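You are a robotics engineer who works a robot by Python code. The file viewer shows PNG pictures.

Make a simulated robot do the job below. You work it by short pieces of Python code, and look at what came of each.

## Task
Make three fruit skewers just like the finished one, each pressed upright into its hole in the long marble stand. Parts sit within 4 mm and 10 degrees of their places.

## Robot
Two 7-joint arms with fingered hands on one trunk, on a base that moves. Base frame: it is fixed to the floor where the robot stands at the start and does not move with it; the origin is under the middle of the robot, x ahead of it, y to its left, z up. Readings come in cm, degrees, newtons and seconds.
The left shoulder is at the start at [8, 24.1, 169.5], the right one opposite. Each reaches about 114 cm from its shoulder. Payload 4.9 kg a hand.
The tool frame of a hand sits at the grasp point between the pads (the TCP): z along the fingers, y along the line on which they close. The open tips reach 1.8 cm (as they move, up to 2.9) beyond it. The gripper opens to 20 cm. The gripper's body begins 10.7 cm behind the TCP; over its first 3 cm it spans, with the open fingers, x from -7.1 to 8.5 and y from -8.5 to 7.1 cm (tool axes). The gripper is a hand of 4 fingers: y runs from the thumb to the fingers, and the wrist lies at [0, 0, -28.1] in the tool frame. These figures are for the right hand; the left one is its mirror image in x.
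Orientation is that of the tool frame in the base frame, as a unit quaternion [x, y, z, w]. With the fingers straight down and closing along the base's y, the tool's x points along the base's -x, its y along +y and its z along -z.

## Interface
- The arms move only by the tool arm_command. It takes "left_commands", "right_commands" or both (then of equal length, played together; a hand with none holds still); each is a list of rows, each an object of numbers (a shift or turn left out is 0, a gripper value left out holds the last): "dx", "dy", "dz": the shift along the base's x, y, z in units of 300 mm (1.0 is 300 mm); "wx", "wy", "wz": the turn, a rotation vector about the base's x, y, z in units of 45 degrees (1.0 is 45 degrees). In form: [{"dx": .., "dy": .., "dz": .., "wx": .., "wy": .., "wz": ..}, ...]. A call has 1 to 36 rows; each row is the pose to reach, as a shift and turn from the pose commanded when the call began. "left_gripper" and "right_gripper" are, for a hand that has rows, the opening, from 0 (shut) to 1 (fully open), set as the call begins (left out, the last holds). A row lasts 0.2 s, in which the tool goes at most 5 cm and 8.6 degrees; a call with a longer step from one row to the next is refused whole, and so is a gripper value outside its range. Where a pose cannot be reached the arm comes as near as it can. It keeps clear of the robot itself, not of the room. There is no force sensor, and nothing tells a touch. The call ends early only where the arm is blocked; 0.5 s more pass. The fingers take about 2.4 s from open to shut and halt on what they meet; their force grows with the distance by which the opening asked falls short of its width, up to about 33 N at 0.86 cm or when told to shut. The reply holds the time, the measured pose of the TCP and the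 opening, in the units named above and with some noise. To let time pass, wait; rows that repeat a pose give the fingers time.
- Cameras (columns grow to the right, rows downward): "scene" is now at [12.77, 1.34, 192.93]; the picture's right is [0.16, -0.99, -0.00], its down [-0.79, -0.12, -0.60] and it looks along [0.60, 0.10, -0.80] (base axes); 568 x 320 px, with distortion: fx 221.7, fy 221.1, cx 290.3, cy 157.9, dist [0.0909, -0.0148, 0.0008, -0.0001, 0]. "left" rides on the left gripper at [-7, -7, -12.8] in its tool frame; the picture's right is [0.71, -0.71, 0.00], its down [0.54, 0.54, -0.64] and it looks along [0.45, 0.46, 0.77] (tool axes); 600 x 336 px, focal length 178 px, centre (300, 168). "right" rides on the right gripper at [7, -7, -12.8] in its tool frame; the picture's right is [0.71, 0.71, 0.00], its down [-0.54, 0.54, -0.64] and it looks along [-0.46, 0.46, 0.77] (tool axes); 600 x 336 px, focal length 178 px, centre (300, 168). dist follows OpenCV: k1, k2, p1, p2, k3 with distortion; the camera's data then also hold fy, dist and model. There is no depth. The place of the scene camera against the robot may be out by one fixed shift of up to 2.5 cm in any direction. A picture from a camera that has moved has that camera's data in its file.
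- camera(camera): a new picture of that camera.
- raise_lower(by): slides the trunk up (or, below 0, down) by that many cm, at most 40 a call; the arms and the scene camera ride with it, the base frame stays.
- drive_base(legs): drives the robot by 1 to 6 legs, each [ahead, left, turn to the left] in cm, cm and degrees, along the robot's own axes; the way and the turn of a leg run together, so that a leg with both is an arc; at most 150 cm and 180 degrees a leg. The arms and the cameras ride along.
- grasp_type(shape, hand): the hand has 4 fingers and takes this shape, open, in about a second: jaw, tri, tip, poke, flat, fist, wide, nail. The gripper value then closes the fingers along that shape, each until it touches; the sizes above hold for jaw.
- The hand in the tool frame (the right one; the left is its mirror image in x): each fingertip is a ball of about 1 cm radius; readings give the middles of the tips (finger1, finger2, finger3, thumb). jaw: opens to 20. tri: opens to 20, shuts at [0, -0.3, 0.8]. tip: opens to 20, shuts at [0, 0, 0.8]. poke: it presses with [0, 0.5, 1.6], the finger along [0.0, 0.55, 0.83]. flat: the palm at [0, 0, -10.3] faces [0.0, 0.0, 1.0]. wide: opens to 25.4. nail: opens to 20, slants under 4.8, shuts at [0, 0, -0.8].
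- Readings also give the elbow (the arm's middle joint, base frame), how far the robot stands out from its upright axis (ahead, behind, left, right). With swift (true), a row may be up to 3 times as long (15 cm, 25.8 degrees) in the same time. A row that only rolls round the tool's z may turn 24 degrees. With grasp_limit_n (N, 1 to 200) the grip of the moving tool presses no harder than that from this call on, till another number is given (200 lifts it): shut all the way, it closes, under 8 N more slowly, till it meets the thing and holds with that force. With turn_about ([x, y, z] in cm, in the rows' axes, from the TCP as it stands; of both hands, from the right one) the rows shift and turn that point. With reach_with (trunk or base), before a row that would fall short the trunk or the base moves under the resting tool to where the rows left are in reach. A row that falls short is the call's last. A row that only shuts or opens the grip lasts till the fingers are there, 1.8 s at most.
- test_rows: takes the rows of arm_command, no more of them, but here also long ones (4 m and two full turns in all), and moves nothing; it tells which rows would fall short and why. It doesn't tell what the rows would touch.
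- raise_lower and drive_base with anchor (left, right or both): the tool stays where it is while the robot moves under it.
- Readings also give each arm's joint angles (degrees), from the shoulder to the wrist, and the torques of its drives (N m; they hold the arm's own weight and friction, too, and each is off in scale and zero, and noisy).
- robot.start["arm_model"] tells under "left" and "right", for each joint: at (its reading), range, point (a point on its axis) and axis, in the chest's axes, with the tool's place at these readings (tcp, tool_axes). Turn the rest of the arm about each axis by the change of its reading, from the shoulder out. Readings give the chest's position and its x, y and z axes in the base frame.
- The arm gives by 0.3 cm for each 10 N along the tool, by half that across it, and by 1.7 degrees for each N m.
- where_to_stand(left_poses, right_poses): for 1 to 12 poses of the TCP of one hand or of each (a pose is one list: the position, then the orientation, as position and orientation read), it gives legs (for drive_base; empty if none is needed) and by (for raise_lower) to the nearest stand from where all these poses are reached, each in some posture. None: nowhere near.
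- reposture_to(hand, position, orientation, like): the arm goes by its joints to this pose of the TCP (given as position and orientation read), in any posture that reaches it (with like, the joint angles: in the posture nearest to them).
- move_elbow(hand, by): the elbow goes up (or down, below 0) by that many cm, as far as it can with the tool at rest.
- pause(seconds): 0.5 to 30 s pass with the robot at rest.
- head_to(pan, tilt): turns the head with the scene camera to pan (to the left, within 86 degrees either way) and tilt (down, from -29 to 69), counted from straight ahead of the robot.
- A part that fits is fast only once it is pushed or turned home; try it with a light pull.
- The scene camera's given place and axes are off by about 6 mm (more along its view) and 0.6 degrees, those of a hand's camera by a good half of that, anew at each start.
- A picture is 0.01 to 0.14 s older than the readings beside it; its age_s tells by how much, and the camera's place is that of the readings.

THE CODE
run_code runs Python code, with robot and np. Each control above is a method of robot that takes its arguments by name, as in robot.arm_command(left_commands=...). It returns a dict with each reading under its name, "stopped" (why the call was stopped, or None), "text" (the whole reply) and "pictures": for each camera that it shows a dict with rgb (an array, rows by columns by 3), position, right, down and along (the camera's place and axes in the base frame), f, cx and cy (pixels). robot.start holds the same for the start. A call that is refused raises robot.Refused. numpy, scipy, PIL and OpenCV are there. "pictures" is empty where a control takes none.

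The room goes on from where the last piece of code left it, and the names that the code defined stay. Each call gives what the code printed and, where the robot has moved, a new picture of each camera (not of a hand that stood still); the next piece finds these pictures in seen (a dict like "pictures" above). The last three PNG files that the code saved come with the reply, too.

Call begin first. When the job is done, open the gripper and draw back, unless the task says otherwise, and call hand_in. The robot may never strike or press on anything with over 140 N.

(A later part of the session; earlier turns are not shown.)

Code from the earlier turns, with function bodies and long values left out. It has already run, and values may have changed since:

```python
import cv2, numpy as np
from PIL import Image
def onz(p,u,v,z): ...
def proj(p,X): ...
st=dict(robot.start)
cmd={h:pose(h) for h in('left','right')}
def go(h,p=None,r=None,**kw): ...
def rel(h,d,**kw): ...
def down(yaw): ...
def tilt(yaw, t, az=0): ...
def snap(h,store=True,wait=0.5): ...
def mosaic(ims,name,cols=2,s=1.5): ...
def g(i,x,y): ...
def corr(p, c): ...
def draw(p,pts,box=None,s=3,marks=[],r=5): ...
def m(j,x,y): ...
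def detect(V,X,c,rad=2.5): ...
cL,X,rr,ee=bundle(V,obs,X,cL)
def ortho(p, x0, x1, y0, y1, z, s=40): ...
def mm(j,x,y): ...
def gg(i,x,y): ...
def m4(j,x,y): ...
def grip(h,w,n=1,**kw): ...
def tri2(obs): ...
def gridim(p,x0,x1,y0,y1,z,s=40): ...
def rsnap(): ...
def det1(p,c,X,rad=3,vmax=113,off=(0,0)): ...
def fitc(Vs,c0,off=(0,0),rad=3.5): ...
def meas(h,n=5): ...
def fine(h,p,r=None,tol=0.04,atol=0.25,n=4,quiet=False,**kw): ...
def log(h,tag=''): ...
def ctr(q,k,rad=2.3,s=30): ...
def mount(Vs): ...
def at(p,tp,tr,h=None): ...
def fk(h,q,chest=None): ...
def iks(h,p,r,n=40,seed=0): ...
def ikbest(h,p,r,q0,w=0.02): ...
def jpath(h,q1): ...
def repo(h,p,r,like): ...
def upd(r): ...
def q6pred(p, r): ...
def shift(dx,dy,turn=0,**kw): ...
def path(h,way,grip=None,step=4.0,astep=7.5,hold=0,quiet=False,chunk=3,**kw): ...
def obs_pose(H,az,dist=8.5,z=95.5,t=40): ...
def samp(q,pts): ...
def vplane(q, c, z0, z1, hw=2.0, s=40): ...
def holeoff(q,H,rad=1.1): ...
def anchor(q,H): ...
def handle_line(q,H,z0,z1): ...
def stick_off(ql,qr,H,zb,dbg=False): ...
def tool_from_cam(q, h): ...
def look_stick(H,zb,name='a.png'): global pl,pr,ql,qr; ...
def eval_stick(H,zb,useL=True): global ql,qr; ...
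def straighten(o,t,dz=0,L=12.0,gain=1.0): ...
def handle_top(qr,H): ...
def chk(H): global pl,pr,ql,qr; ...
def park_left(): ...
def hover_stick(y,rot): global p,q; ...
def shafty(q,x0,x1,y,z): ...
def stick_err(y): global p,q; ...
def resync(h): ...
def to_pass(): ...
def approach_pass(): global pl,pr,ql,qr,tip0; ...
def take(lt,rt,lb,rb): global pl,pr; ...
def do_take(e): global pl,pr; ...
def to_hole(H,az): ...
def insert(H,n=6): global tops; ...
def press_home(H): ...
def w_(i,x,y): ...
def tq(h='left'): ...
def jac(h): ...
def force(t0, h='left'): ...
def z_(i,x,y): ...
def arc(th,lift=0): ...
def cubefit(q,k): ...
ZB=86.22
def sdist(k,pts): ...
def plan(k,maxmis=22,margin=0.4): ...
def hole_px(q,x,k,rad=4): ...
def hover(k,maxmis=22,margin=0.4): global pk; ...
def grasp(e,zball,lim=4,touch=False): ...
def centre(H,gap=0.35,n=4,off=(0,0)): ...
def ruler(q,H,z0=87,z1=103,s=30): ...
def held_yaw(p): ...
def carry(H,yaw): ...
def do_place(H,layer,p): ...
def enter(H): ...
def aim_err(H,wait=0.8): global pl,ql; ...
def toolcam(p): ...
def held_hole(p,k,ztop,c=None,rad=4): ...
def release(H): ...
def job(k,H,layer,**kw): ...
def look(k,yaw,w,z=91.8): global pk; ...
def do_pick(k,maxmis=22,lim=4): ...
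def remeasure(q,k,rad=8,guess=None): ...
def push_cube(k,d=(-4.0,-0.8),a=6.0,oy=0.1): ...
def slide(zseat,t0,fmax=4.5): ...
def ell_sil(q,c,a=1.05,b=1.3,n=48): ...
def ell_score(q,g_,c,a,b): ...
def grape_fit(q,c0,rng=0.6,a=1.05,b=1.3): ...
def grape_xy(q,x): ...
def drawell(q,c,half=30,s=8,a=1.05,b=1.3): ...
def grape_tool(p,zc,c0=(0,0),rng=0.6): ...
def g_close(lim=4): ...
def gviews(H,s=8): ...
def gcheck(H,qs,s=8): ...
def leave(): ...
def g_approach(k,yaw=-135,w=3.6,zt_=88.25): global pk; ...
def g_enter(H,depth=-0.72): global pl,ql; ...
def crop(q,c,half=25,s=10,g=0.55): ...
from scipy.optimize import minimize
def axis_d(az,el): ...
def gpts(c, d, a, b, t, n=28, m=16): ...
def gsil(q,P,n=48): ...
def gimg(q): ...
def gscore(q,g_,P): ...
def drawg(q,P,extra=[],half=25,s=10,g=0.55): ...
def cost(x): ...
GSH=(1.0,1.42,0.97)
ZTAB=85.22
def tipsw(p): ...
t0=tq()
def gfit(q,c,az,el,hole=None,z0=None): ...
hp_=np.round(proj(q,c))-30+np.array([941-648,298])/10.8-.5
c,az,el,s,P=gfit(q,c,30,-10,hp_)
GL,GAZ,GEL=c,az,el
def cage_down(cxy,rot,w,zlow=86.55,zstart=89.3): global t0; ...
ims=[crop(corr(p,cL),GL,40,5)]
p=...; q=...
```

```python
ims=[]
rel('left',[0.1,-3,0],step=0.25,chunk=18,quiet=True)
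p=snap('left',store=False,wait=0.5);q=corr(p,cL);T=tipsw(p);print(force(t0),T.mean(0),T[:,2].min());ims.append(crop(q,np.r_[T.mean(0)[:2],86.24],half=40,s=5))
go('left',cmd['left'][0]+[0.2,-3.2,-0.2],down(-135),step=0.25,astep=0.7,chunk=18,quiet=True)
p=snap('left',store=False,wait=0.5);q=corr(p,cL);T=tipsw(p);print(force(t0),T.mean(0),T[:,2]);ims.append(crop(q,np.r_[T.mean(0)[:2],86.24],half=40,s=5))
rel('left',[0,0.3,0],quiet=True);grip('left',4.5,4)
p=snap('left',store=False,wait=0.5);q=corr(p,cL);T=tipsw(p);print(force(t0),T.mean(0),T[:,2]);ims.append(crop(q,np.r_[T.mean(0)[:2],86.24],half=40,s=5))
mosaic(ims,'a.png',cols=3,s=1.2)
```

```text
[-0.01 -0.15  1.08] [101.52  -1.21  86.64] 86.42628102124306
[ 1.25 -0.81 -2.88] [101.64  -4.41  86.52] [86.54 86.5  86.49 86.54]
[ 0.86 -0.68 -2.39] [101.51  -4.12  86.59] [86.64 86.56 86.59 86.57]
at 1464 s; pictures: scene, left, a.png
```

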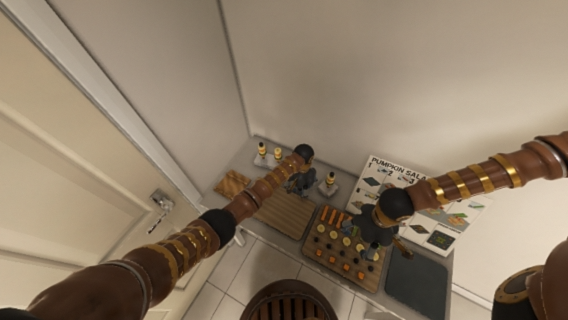

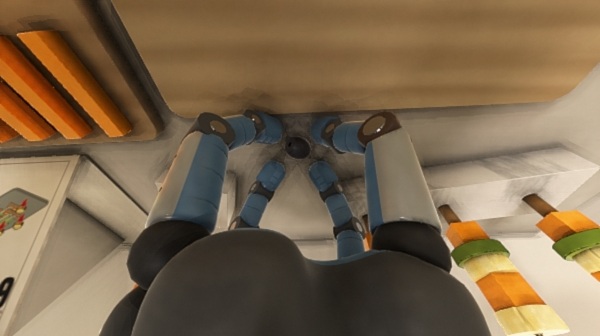

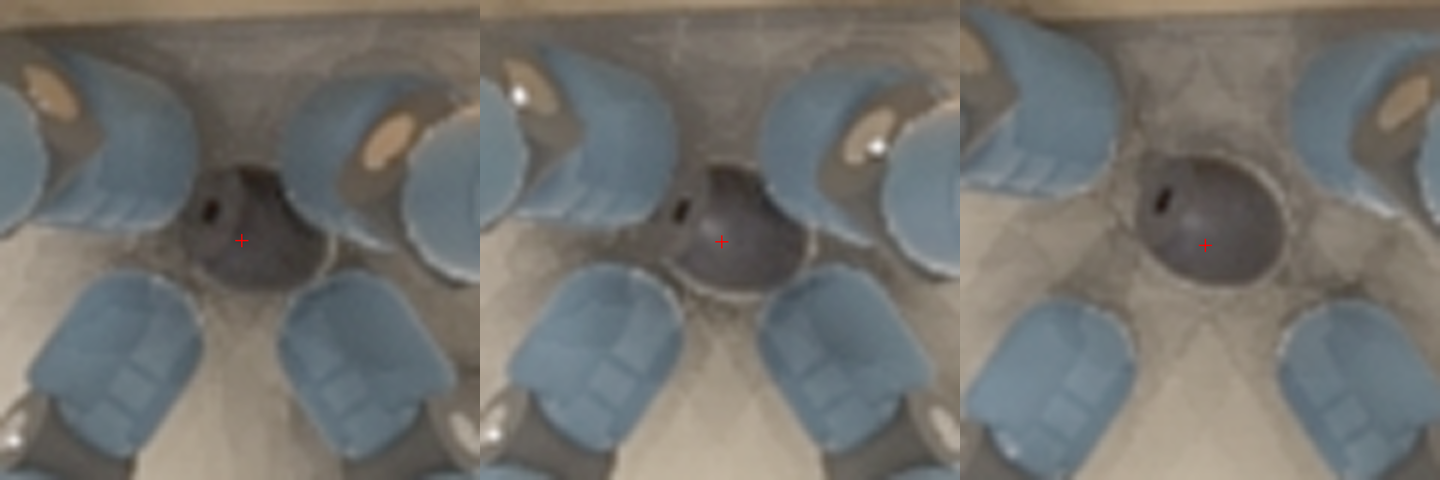

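```python
u0=np.round(proj(q,np.r_[T.mean(0)[:2],86.24]))-40
hp_=u0+np.array([1163-960,200])/6-.5
c,az,el,s,P=gfit(q,np.array([101.2,-4.0]),55,-17,hp_,85.3);print(c,az,el,s)
GL=c;im0=drawg(q,P,[c-axis_d(az,el)*GSH[2]],half=40,s=5)
go('left',cmd['left'][0]+np.r_[c[:2]-T.mean(0)[:2],-0.08],down(-158),step=0.3,astep=3,chunk=12,quiet=True)
grip('left',2.8,4);t0=tq()
u=axis_d(247,0);ims=[im0]
rel('left',u*0.5,step=0.2,chunk=12,quiet=True)
def rec():
    p=snap('left',store=False,wait=0.5);q=corr(p,cL);T=tipsw(p);print(T.mean(0));ims.append(crop(q,np.r_[T.mean(0)[:2],86.3],half=40,s=5));return q,T
q,T=rec()
for i in range(2):
    rel('left',u*0.7+[0,0,0.45],step=0.12,chunk=12,quiet=True);q,T=rec()
mosaic(ims,'a.png',cols=2,s=1.4)
```

```text
[100.97  -4.05  86.34] 51.05974134501716 -15.954544019467335 5.6363338258231614
[100.81  -4.49  86.49]
[100.45  -5.13  86.82]
[100.31  -5.82  87.25]
at 1474 s; pictures: scene, left, a.png
```

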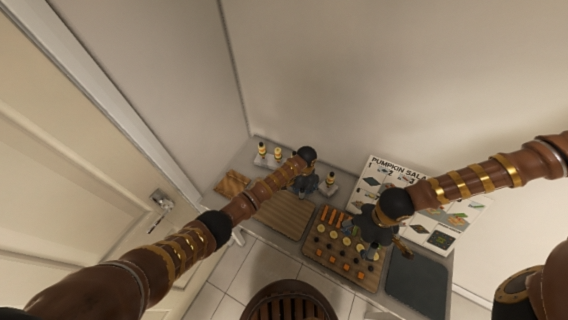

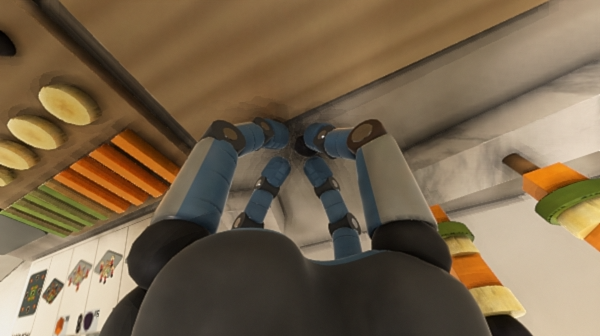

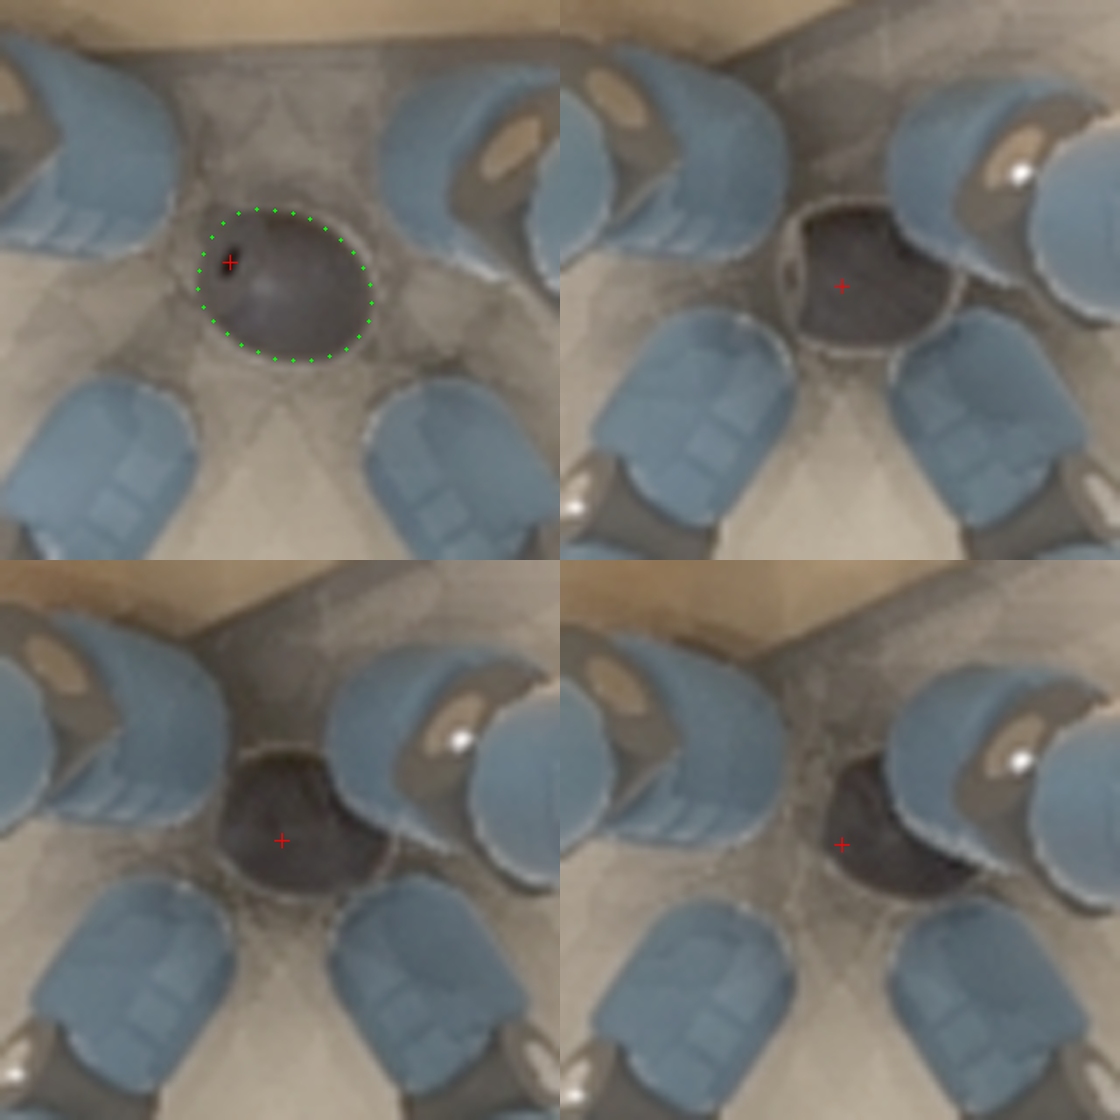

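```python
rel('left',-u*0.75,step=0.15,chunk=12,quiet=True);grip('left',3.6,4)
ims=[];q,T=rec()
c,az,el,s,P=gfit(q,T.mean(0),67,13,None,85.3);print(c,az,el,s);ims.append(drawg(q,P,half=40,s=5))
mosaic(ims,'a.png',cols=2,s=1.4)
```

```text
[100.6   -5.11  87.18]
[100.28  -4.74  86.36] 60.428991495917984 21.20522583087059 4.770313439152581
at 1477 s; pictures: scene, left, a.png
```

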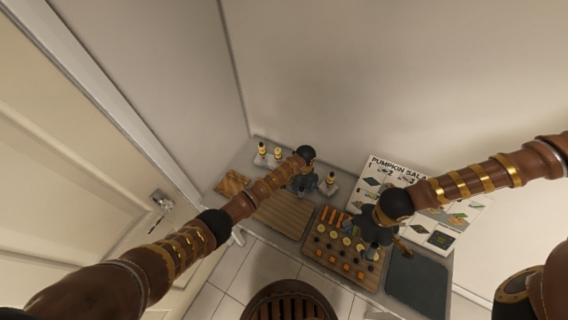

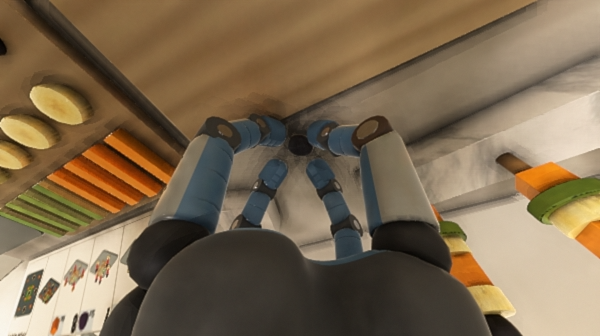

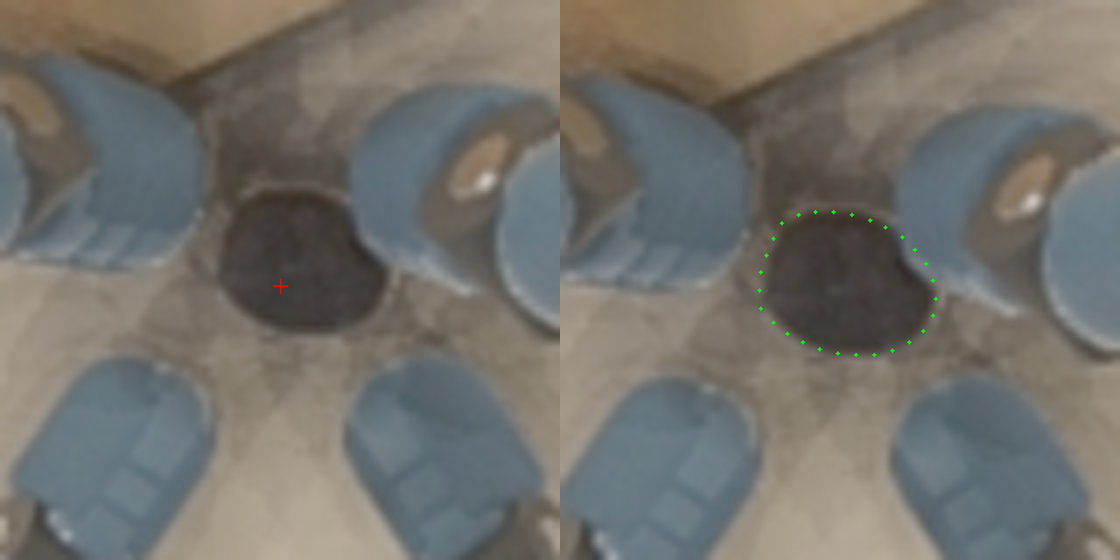

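```python
grip('left',3.0,3);t0=tq()
rel('left',[0.05,0.35,-0.62],step=0.15,chunk=12,quiet=True);print(force(t0))
rel('left',[1.2,0.2,0],step=0.2,chunk=12,quiet=True);print(force(t0))
rel('left',[-0.3,0,0],step=0.2,chunk=12,quiet=True)
ims=[];q,T=rec()
for w in (2.5,2.15):
    grip('left',w,4,grasp_limit_n=3);upd(robot.pause(seconds=1.0));q,T=rec();print(w,st['left_width'],np.linalg.norm(np.array(st['left_fingertips'])[:,:2],axis=1))
mosaic(ims,'a.png',cols=3,s=1.2)
```

```text
[-0.21 -0.51 -1.26]
[-0.13 -0.06 -0.55]
[101.62  -4.5   86.57]
[101.6   -4.54  86.57]
2.5 2.44 [2.22 2.17 2.16 2.16]
[101.58  -4.54  86.72]
2.15 2.36 [1.89 1.99 1.84 2.  ]
at 1488 s; pictures: scene, left, a.png
```

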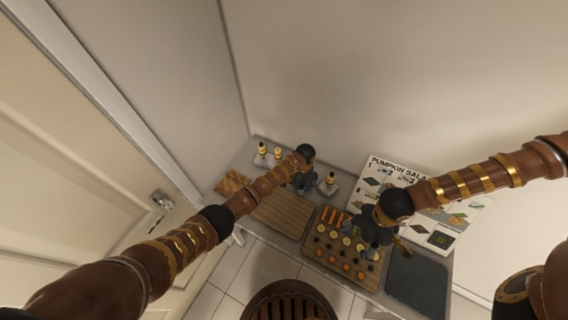

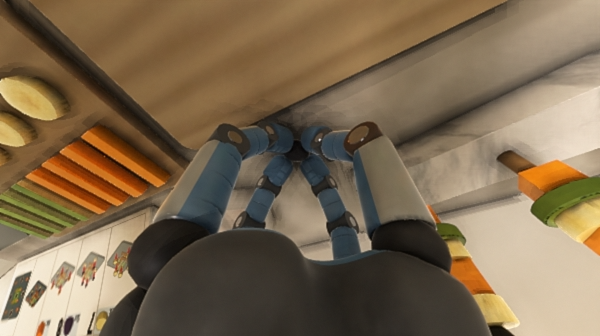

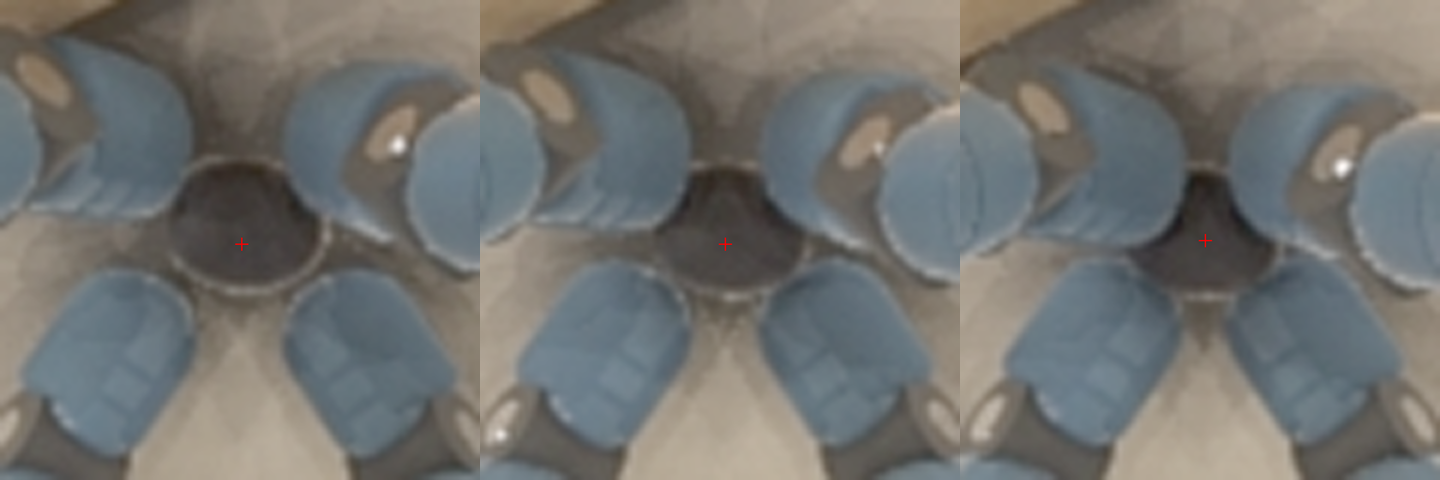

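```python
ims=[]
p=snap('left',store=False,wait=0);zc=tipsw(p).mean(0)[2];print(zc)
def rec2():
    p=snap('left',store=False,wait=0.3);ims.append(draw(p|{'rgb':(255*(p['rgb']/255.)**0.55).astype(np.uint8)},[],(256,112,336,192),5));print(tipsw(p).mean(0),p['w'],np.linalg.norm(p['tips'][:,:2],axis=1));return p
rel('left',[0,0,1.3],step=0.4,chunk=9,quiet=True);p=rec2()
assert np.linalg.norm(p['tips'][:,:2],axis=1).mean()>1.7 and p['rgb'][150:156,294:299].mean()<60
go('left',[88,1,cmd['left'][0][2]],down(-138),step=1.5,astep=3,chunk=18,quiet=True);p=rec2()
rel('left',[0,0,zc+0.92-tipsw(p).mean(0)[2]-0.05],step=0.2,chunk=9,quiet=True)
grip('left',3.4,4);p=rec2()
mosaic(ims,'a.png',cols=3,s=1.2)
```

```text
86.72128217159046
Traceback (most recent call last):
  File "code164", line 5, in <module>
    rel('left',[0,0,1.3],step=0.4,chunk=9,quiet=True);p=rec2()
                                                        ~~~~^^
  File "code164", line 4, in rec2
    p=snap('left',store=False,wait=0.3);ims.append(draw(p|{'rgb':(255*(p['rgb']/255.)**0.55).astype(np.uint8)},[],(256,112,336,192),5));print(tipsw(p).mean(0),p['w'],np.linalg.norm(p['tips'][:,:2],axis=1));return p
  File "code13", line 4, in snap
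    if wait: upd(robot.pause(seconds=wait))
                 ~~~~~~~~~~~^^^^^^^^^^^^^^
Refused: 0.3 is not a number from 0.5 to 30
at 1489 s; pictures: scene, left
```

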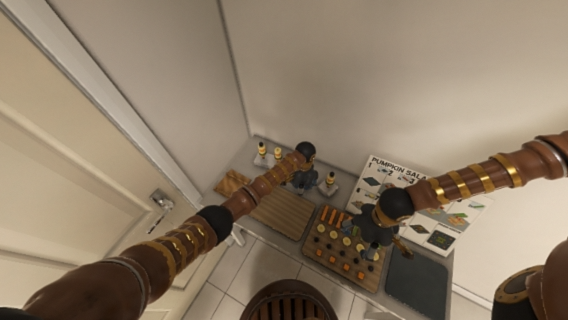

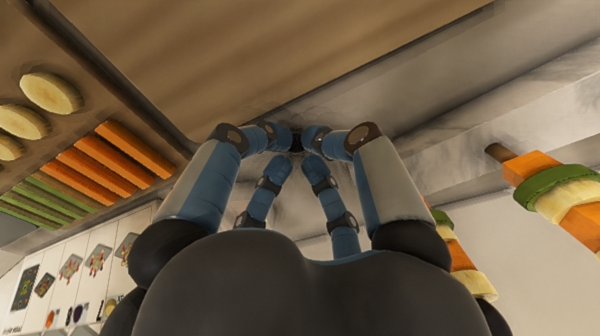

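```python
grip('left',4.0,4)
def rec2(z=86.3,half=40,s=5):
    p=snap('left',store=False,wait=0.5);q=corr(p,cL);T=tipsw(p);ims.append(crop(q,np.r_[T.mean(0)[:2],z],half=half,s=s));print(T.mean(0),p['w'],np.linalg.norm(p['tips'][:,:2],axis=1));return q,T
ims=[];q,T=rec2()
res=[gfit(q,np.array([101.6,-4.5]),70,e_,None,85.3) for e_ in (-15,15)]
for c,az,el,s,P in res: print(c,az,el,s);ims.append(drawg(q,P,half=40,s=5))
mosaic(ims,'a.png',cols=3,s=1.2)
```

```text
[101.55  -4.48  87.92] 4.05 [2.94 2.94 2.98 2.9 ]
[101.23  -4.51  86.43] 43.80066168608497 -31.66997764453839 6.270243862067159
[101.22  -4.55  86.42] 87.46795265650483 31.04523041257753 6.324786976037287
at 1491 s; pictures: scene, left, a.png
```

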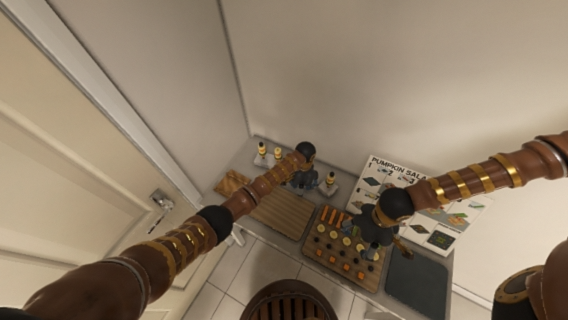

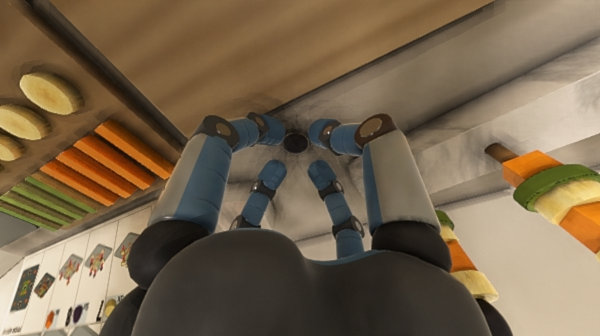

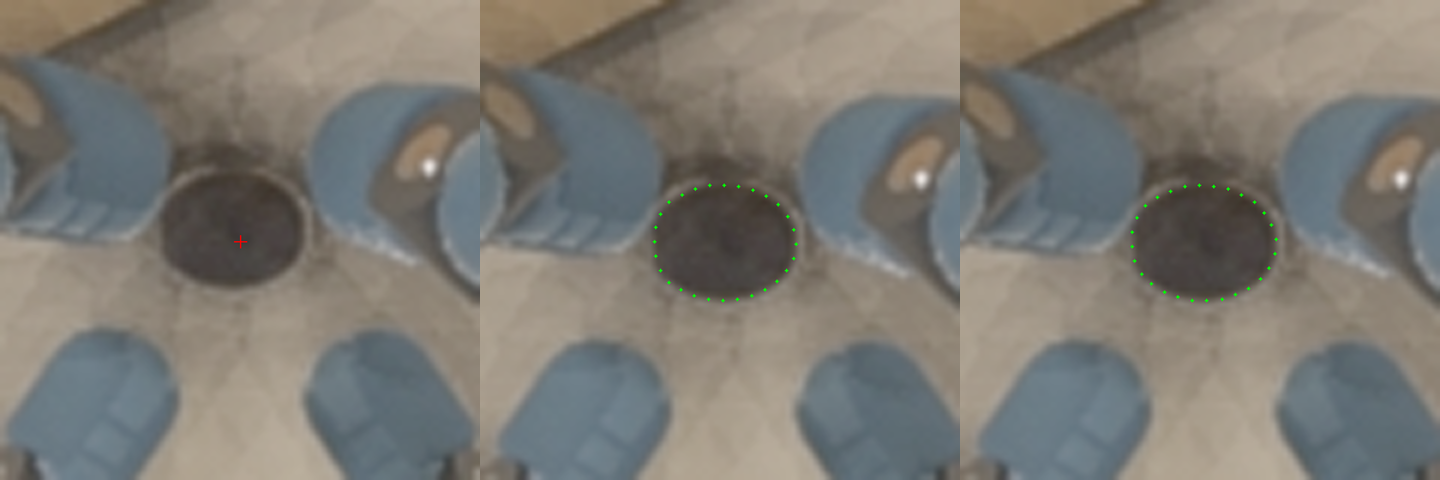

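```python
c,az,el,s,P=gfit(q,np.array([101.3,-4.5]),80,15,None,85.3)
GL=np.array([101.3,-4.52,86.33])
go('left',cmd['left'][0]+np.r_[GL[:2]-T.mean(0)[:2],0],down(-145),step=0.3,astep=3,chunk=12,quiet=True,grip=3.4/20);upd(robot.pause(seconds=0.5));t0=tq()
rel('left',[0,0,-1.25],step=0.3,chunk=9,quiet=True)
for i in range(5):
    F=force(t0);print(F,st['left_position'][2])
    if F[2]>1.8: break
    rel('left',[0,0,-0.08],quiet=True)
grip('left',2.7,3)
u=axis_d(259,0);ims=[]
rel('left',u*0.35+[0,0,0.08],step=0.1,chunk=12,quiet=True);q,T=rec2(s=4)
for i in range(3):
    rel('left',u*0.6+[0,0,0.24],step=0.1,chunk=12,quiet=True);q,T=rec2(s=4)
mosaic(ims,'a.png',cols=4,s=1.15)
```

```text
[ 0.18 -0.18  0.13] 87.53
[ 0.29  0.25 -0.17] 87.41
[-0.11  0.07  0.06] 87.25
[-0.03 -0.08  0.18] 87.26
[-0.12  0.09  0.65] 87.26
[101.11  -5.02  86.5 ] 2.68 [2.36 2.34 2.27 2.36]
[101.01  -5.61  86.56] 2.68 [2.36 2.34 2.27 2.36]
[101.01  -6.15  86.76] 2.68 [2.36 2.34 2.27 2.36]
[100.85  -6.75  87.12] 2.68 [2.36 2.34 2.27 2.36]
at 1506 s; pictures: scene, left, a.png
```

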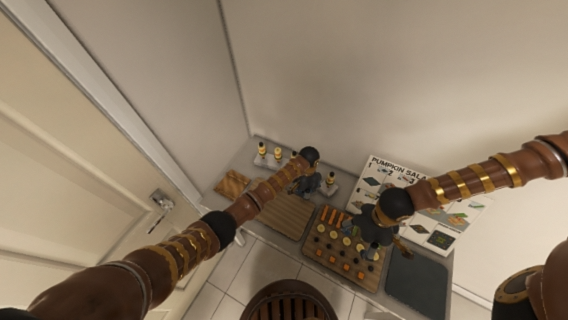

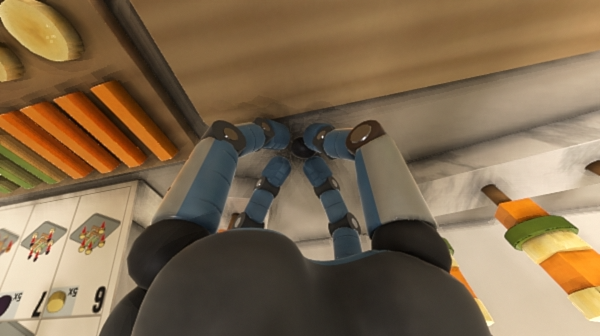

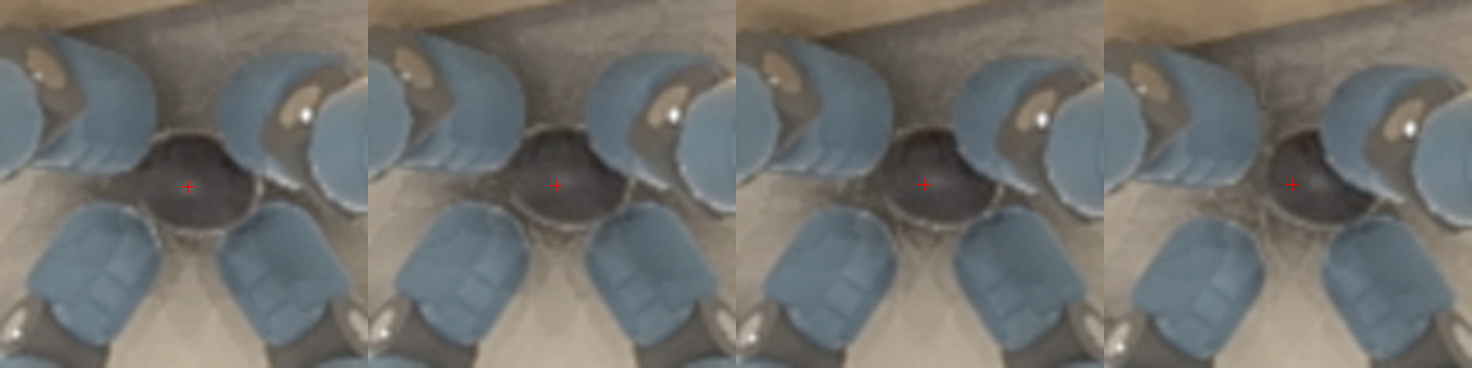

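```python
rel('left',-u*0.5,step=0.15,chunk=12,quiet=True);grip('left',4.0,4)
rel('left',[0,0,1.5],step=0.5,chunk=9,quiet=True)
ims=[];q,T=rec2()
c,az,el,s,P=gfit(q,np.array([100.9,-6.1]),80,15,None,85.3);print(c,az,el,s);ims.append(drawg(q,P,half=40,s=5));qa=q
go('left',[99.5,-5.5,91.5],down(-100),step=1,astep=5,chunk=9,quiet=True)
p=snap('left',store=False,wait=0.8);qb=corr(p,cL);c,az,el,s,P=gfit(qb,c,80,15,None,85.3);print(c,az,el,s);ims.append(drawg(qb,P,half=40,s=5))
go('left',[99.5,-5.5,91.5],down(-180),step=1,astep=6,chunk=9,quiet=True)
p=snap('left',store=False,wait=0.8);qc=corr(p,cL);c,az,el,s,P=gfit(qc,c,80,15,None,85.3);print(c,az,el,s);ims.append(drawg(qc,P,half=40,s=5))
mosaic(ims,'a.png',cols=4,s=0.9)
Image.fromarray(np.hstack([gridim(qb,90,114,-30,-4,85.3,24),gridim(qc,90,114,-30,-4,85.3,24)])).save('b.png')
```

```text
[100.94  -6.31  88.55] 4.04 [3.04 2.91 3.   3.02]
[100.49  -6.1   86.36] 76.63236164674798 20.536761831960135 5.388392091068378
[100.53  -6.2   86.35] 74.83419294929462 18.573078787627463 6.292754454520593
[100.58  -5.9   86.39] 88.26679538264585 26.762089995068862 6.72280405507387
at 1517 s; pictures: scene, left, a.png, b.png
```

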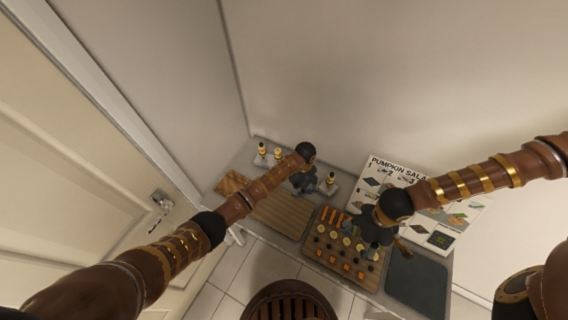

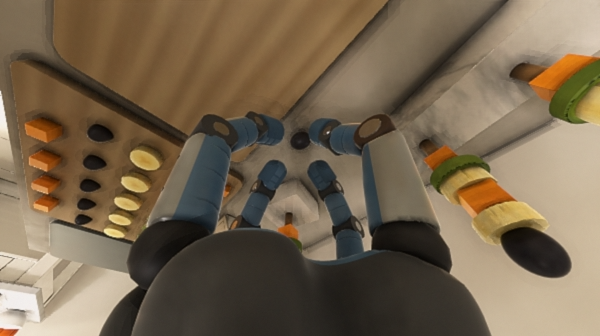

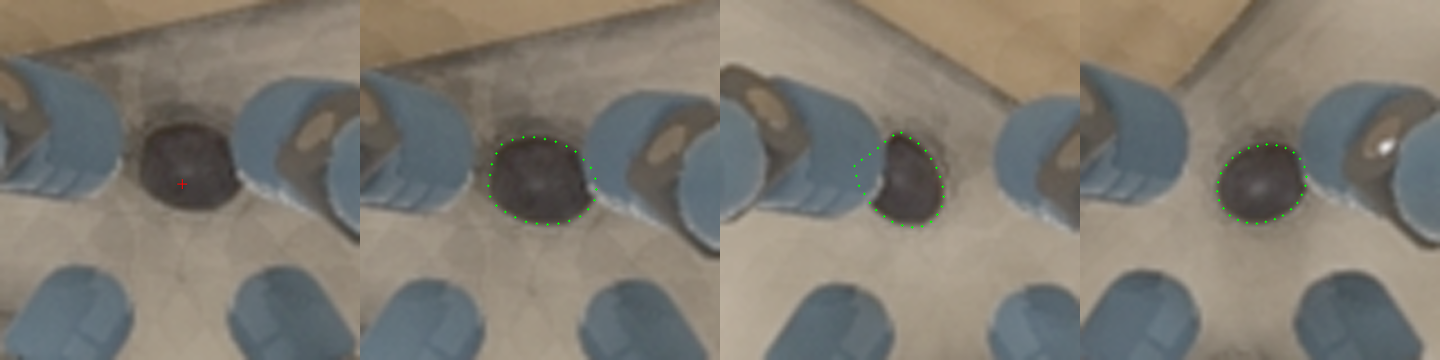

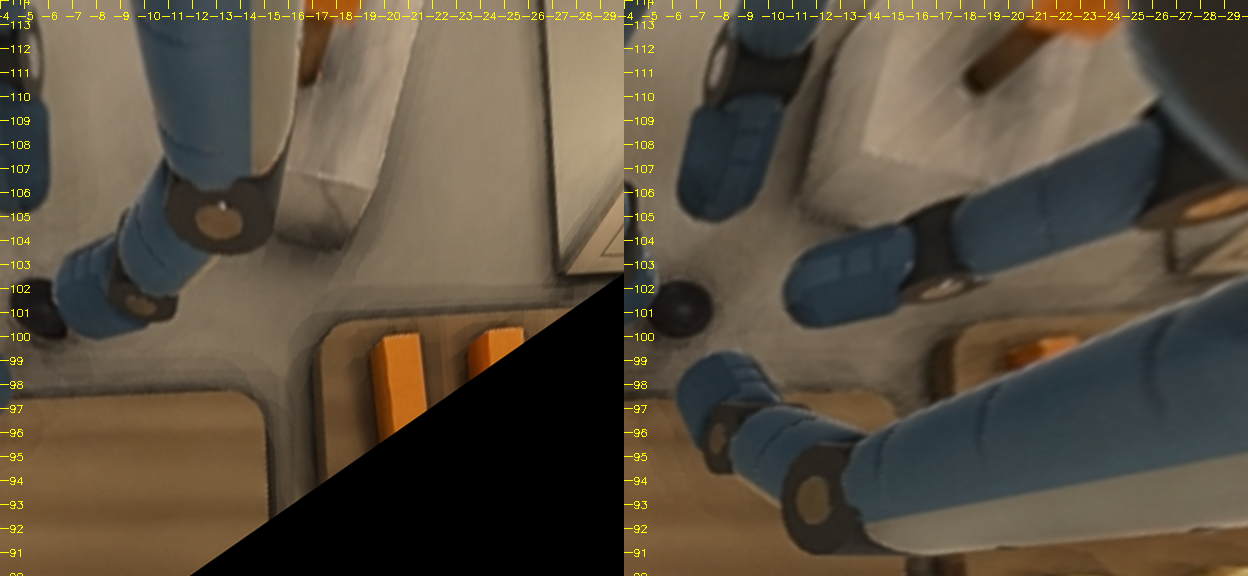

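```python
GL=np.array([100.53,-6.1,86.33])
go('left',[100.6,-6.1,90.5],down(-138),step=1,astep=6,chunk=9,quiet=True,grip=3.1/20)
p=cage_down(GL[:2]+[0.25,0],down(-138),3.1,zlow=86.5,zstart=88.9)
ims=[]
rel('left',[0.9,0,0],step=0.2,chunk=12,quiet=True);rel('left',[-0.45,0,0],step=0.2,chunk=12,quiet=True)
upd(robot.pause(seconds=0.5))
for i in range(6):
    F=force(t0);print(F,st['left_position'][2])
    if F[2]>4.0: break
    rel('left',[0,0,-0.09],quiet=True)
q,T=rec2();print(gfit(q,T.mean(0),80,15,None,85.3)[:4])
mosaic(ims,'a.png',cols=1,s=1.3)
```

```text
cage [100.7   -6.29  86.49] [86.47 86.52 86.53 86.46] [-0.52 -0.54  1.4 ]
[-0.06 -0.28  0.78] 87.43
[-0.38 -0.41  0.41] 87.23
[ 0.14 -0.76  0.6 ] 87.08
[ 0.02 -0.68  0.66] 87.05
[-0.13 -0.16 -0.19] 87.01
[-2.04  0.19  3.81] 86.98
[101.08  -6.    86.2 ] 3.13 [2.42 2.66 2.6  2.49]
(array([100.61,  -6.01,  86.35]), np.float64(78.37302794700739), np.float64(18.462391751037067), np.float64(4.546817754482283))
at 1531 s; pictures: scene, left, a.png
```

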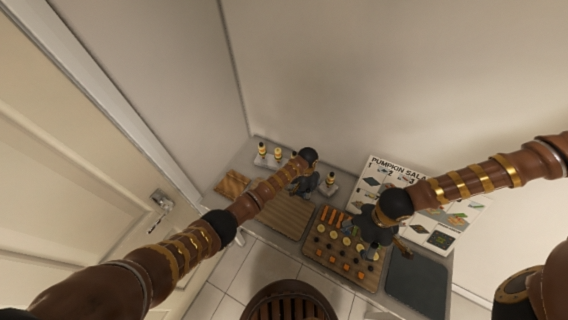

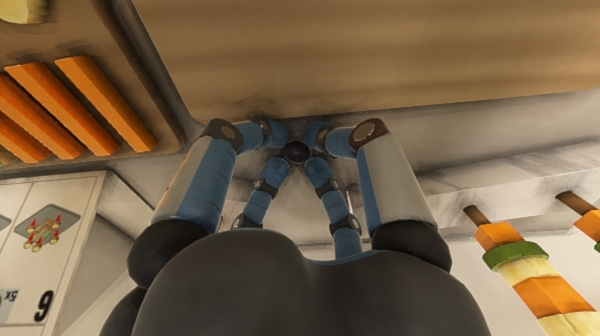

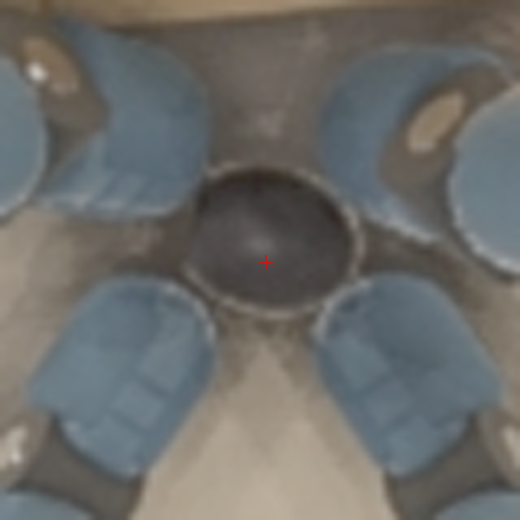

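```python
ZTAB=85.12
rel('left',[-0.2,0,0.03],quiet=True)
ims=[]
grip('left',0,4,grasp_limit_n=3);q,T=rec2(z=86.15);zc=T.mean(0)[2]
rel('left',[0,0,0.6],step=0.3,chunk=9,quiet=True);q,T=rec2(z=86.6)
mosaic(ims,'a.png',cols=2,s=1.3)
```

```text
[101.1   -6.13  86.14] 2.18 [2.04 1.99 2.2  1.84]
[100.99  -6.02  86.69] 2.13 [2.04 1.99 2.02 2.03]
at 1534 s; pictures: scene, left, a.png
```

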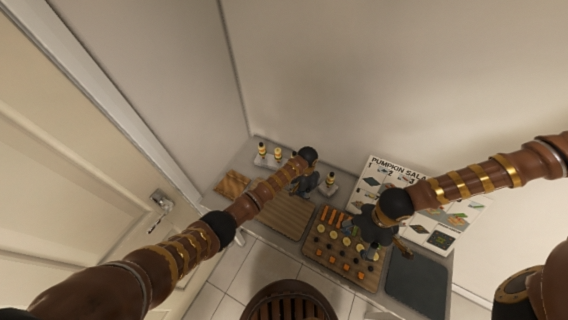

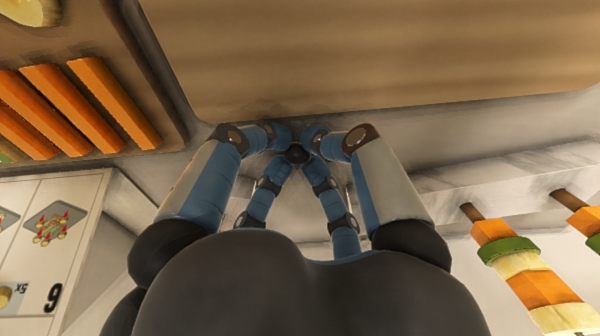

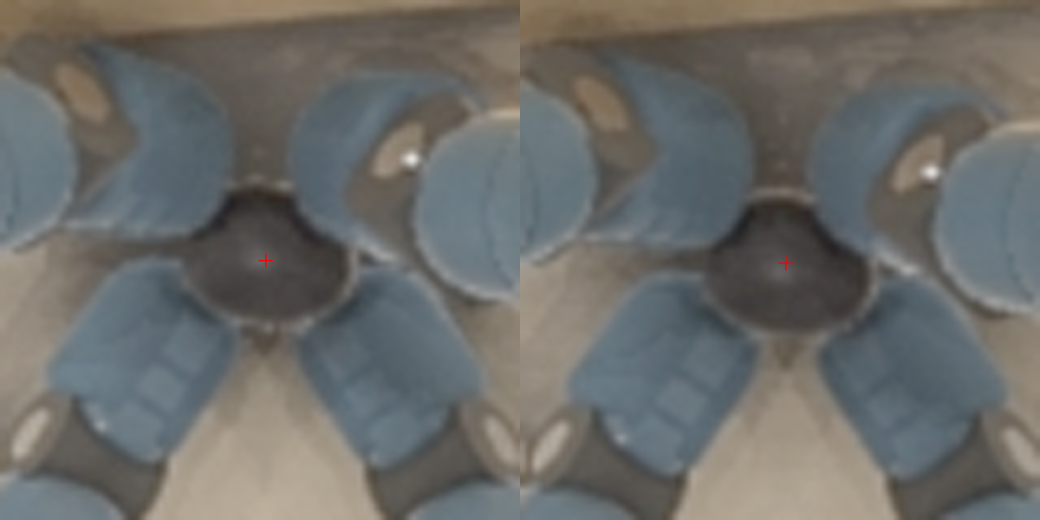

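```python
ims=[]
rel('left',[0,0,1.15],step=0.4,chunk=9,quiet=True)
go('left',[88,4,cmd['left'][0][2]],down(-135),step=1.5,astep=3,chunk=18,quiet=True);q,T=rec2(z=87.8);t0=tq()
rel('left',[0,0,87.36-T.mean(0)[2]],step=0.15,chunk=9,quiet=True);print(force(t0));q,T=rec2(z=87.3)
grip('left',3.2,4);q,T=rec2(z=87.25)
c,az,el,s,P=gfit(q,T.mean(0),85,15,None,ZB);print(c,az,el,s);ims.append(drawg(q,P,half=40,s=5))
mosaic(ims,'a.png',cols=4,s=0.9)
```

```text
[88.05  3.9  87.76] 2.05 [2.09 2.03 2.18 1.91]
[-0.23 -0.33 -0.43]
[88.02  4.07 87.58] 2.06 [2.09 1.99 2.09 1.91]
[88.01  4.04 87.54] 3.04 [2.67 2.67 2.56 2.56]
[87.91  4.1  87.39] 96.65018643371994 36.819214080189354 3.974249639044371
at 1542 s; pictures: scene, left, a.png
```

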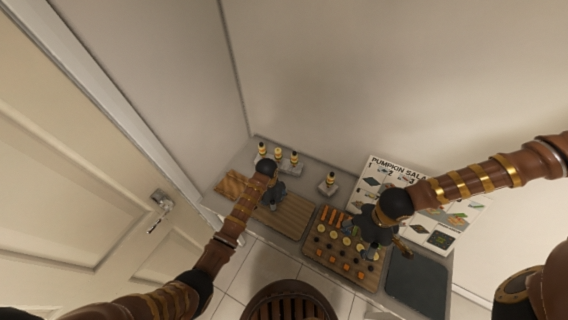

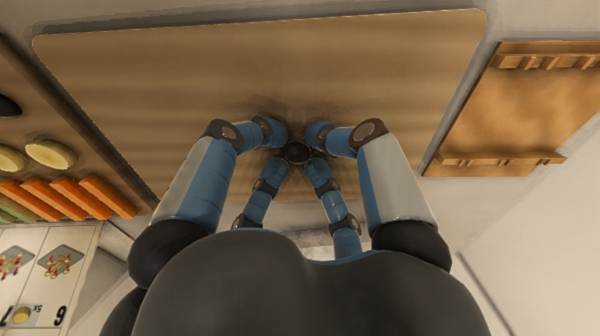

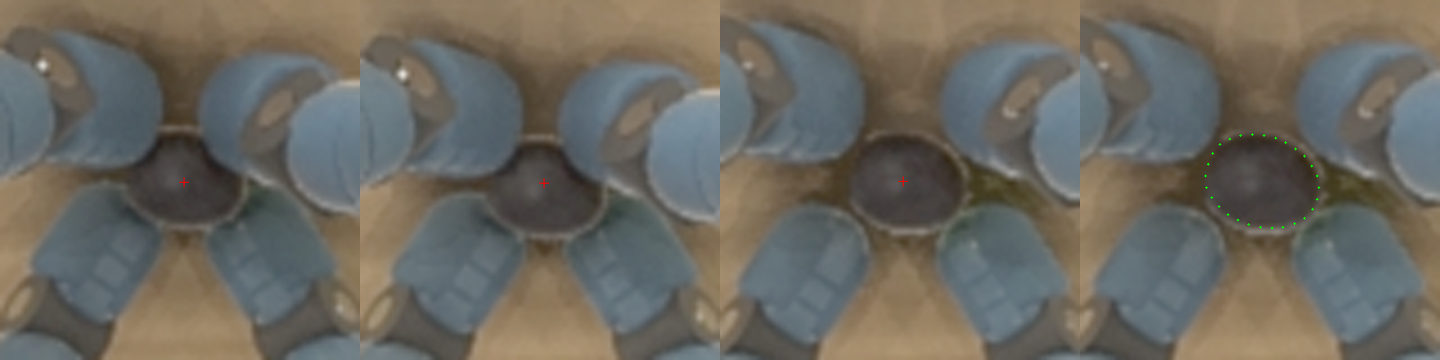

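```python
def touch_down(t0,thr=2.0,n=8,d=0.09):
    for i in range(n):
        F=force(t0)
        if F[2]>thr: break
        rel('left',[0,0,-d],quiet=True)
    print('touch',F,st['left_position'][2])
grip('left',2.65,3);t0=tq();touch_down(t0)
u=axis_d(270,0);ims=[]
rel('left',u*0.3+[0,0,0.08],step=0.1,chunk=12,quiet=True);q,T=rec2(z=87.25,s=4)
for i in range(3):
    rel('left',u*0.7+[0,0,0.26],step=0.1,chunk=12,quiet=True);q,T=rec2(z=87.25,s=4)
mosaic(ims,'a.png',cols=4,s=1.15)
```

```text
touch [-0.64  0.13  2.79] 88.04
[88.01  3.85 87.28] 2.94 [2.08 2.11 2.09 2.21]
[88.07  3.18 87.62] 2.91 [2.08 2.11 2.08 2.21]
[88.03  2.45 87.89] 2.92 [2.08 2.11 2.08 2.21]
[87.98  1.67 87.99] 2.63 [2.17 2.25 2.18 2.29]
at 1554 s; pictures: scene, left, a.png
```

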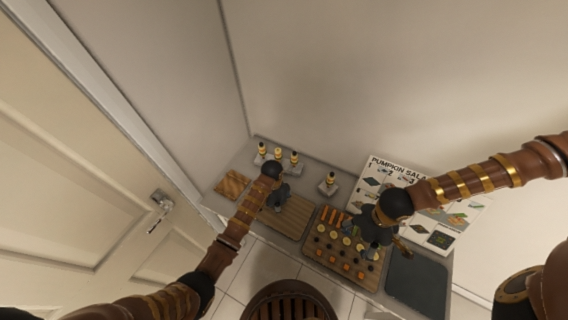

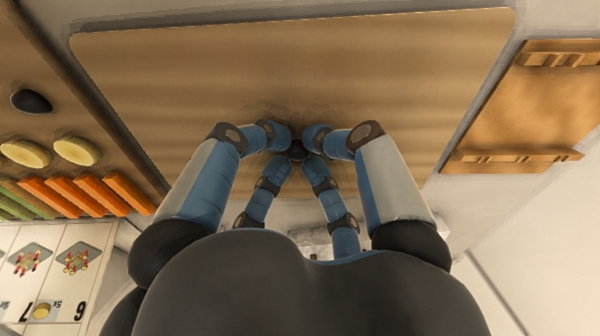

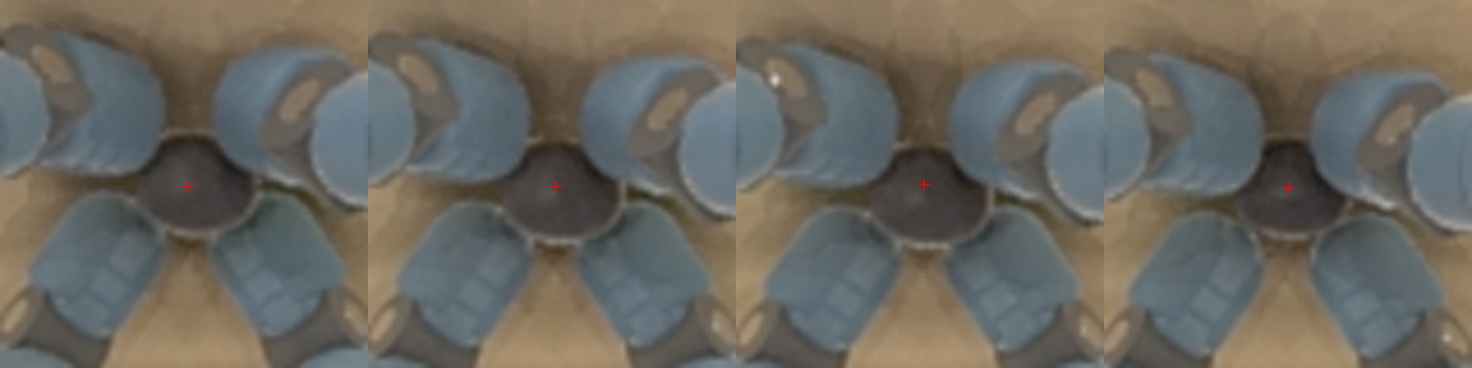

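```python
grip('left',4.2,4);rel('left',[0,0,1.6],step=0.5,chunk=9,quiet=True)
ims=[];q,T=rec2(z=87.25)
c,az,el,s,P=gfit(q,T.mean(0),90,15,None,ZB);print(c,az,el,s);ims.append(drawg(q,P,half=40,s=5));GL=c
go('left',[88,2,96],down(-92),step=2,astep=6,chunk=9,quiet=True)
upd(robot.grasp_type(shape='tip',hand='left'));grip('left',6,10,grasp_limit_n=20)
go('left',[88,2,90.5],step=2,chunk=9,quiet=True)
p=snap('left',store=False,wait=0.8);q=corr(p,cL);c,az,el,s,P=gfit(q,GL,90,15,None,ZB);print(c,az,el,s);ims.append(drawg(q,P,[c-axis_d(az,el)*GSH[2]],half=40,s=5))
print(tipsw(p),st['left_elbow'],st['left_joint angles'])
mosaic(ims,'a.png',cols=3,s=1.2)
```

```text
[88.01  1.7  89.63] 4.14 [3.01 2.97 3.   2.99]
[88.06  1.71 87.28] 94.13315017715209 22.109871149774378 5.027133491145173
[88.03  1.65 87.27] 91.46029520743267 19.998696680790992 6.484251884282192
[[ 87.36 -12.51  91.69]
 [ 91.83   1.92  89.59]
 [ 88.45  16.66  91.9 ]
 [ 83.93   2.17  89.64]] [46.47, -2.15, 117.95] [10.7, 7.0, -39.1, 91.1, 4.4, -96.5, -7.7]
at 1566 s; pictures: scene, left, a.png
```

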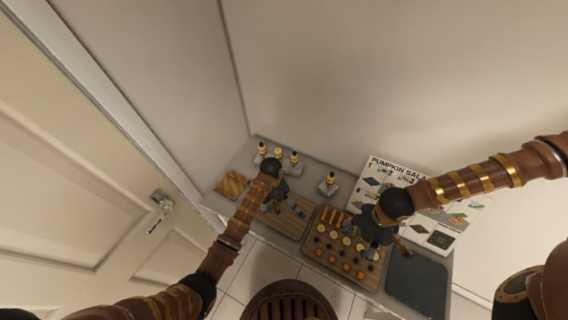

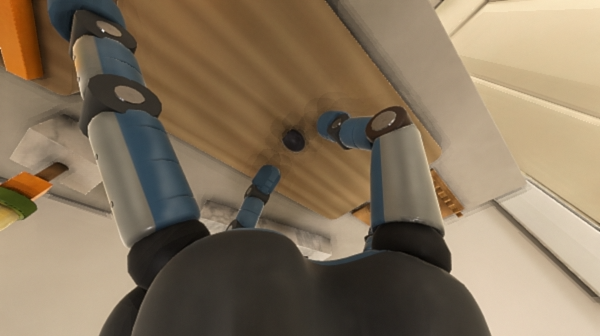

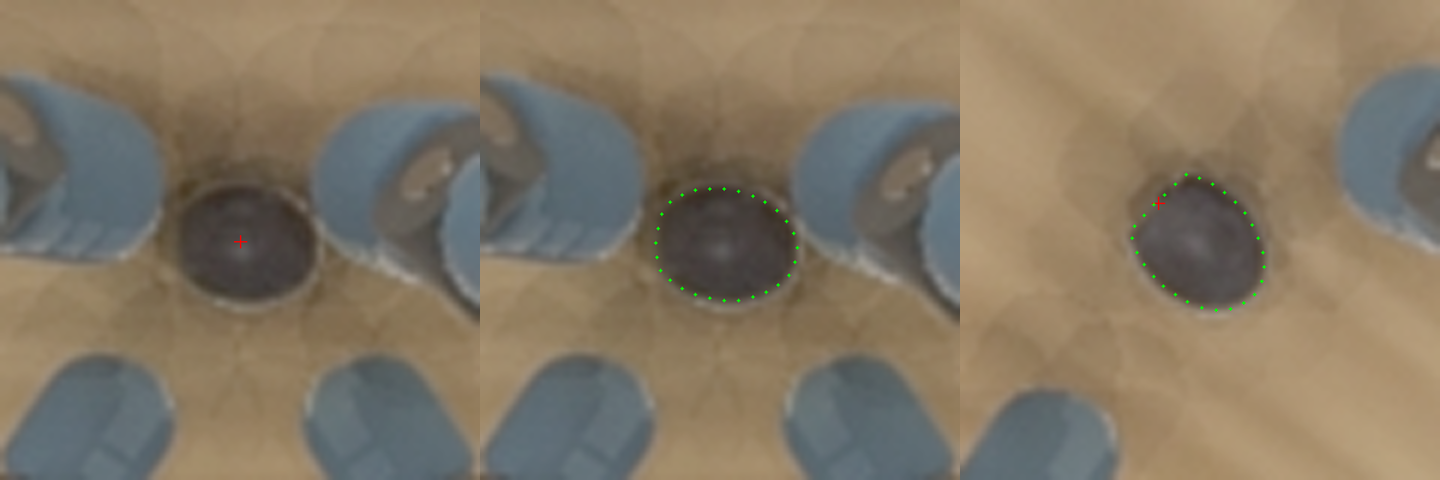

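```python
GL=np.array([88.03,1.68,87.27])
def padmid(p): T=tipsw(p);return (T[1]+T[3])/2
def rec3(z=87.25,half=40,s=4,off=(0,-1.5)):
    p=snap('left',store=False,wait=0.5);q=corr(p,cL);m=padmid(p);ims.append(crop(q,np.r_[m[:2]+off,z],half=half,s=s));print(m,p['w'],np.linalg.norm(p['tips'][:,:2],axis=1));return q,m
m=padmid(p);ims=[]
go('left',cmd['left'][0]+np.r_[GL[:2]+[-0.05,2.7]-m[:2],0],down(-89),step=0.7,chunk=9,quiet=True,grip=0.8/20,hold=3)
q,m=rec3();t0=tq()
rel('left',np.r_[GL[0]-0.05-m[0],0,87.6-m[2]],step=0.4,chunk=9,quiet=True);touch_down(t0)
u=axis_d(271,0);ims=[]
rel('left',u*0.9+[0,0,0.1],step=0.1,chunk=12,quiet=True);q,m=rec3()
for i in range(3):
    rel('left',u*0.7+[0,0,0.28],step=0.1,chunk=12,quiet=True);q,m=rec3()
mosaic(ims,'a.png',cols=4,s=1.15)
```

```text
[88.05  4.46 89.63] 0.78 [14.66  1.33 14.44  1.46]
touch [-2.03 -0.58  4.21] 88.2
[88.08  3.58 87.48] 0.75 [14.66  1.33 14.61  1.46]
[88.05  2.81 87.69] 0.75 [14.66  1.33 14.61  1.46]
[88.16  2.22 87.93] 0.75 [14.66  1.33 14.61  1.46]
[88.03  1.47 88.19] 0.75 [14.66  1.33 14.61  1.46]
at 1581 s; pictures: scene, left, a.png
```

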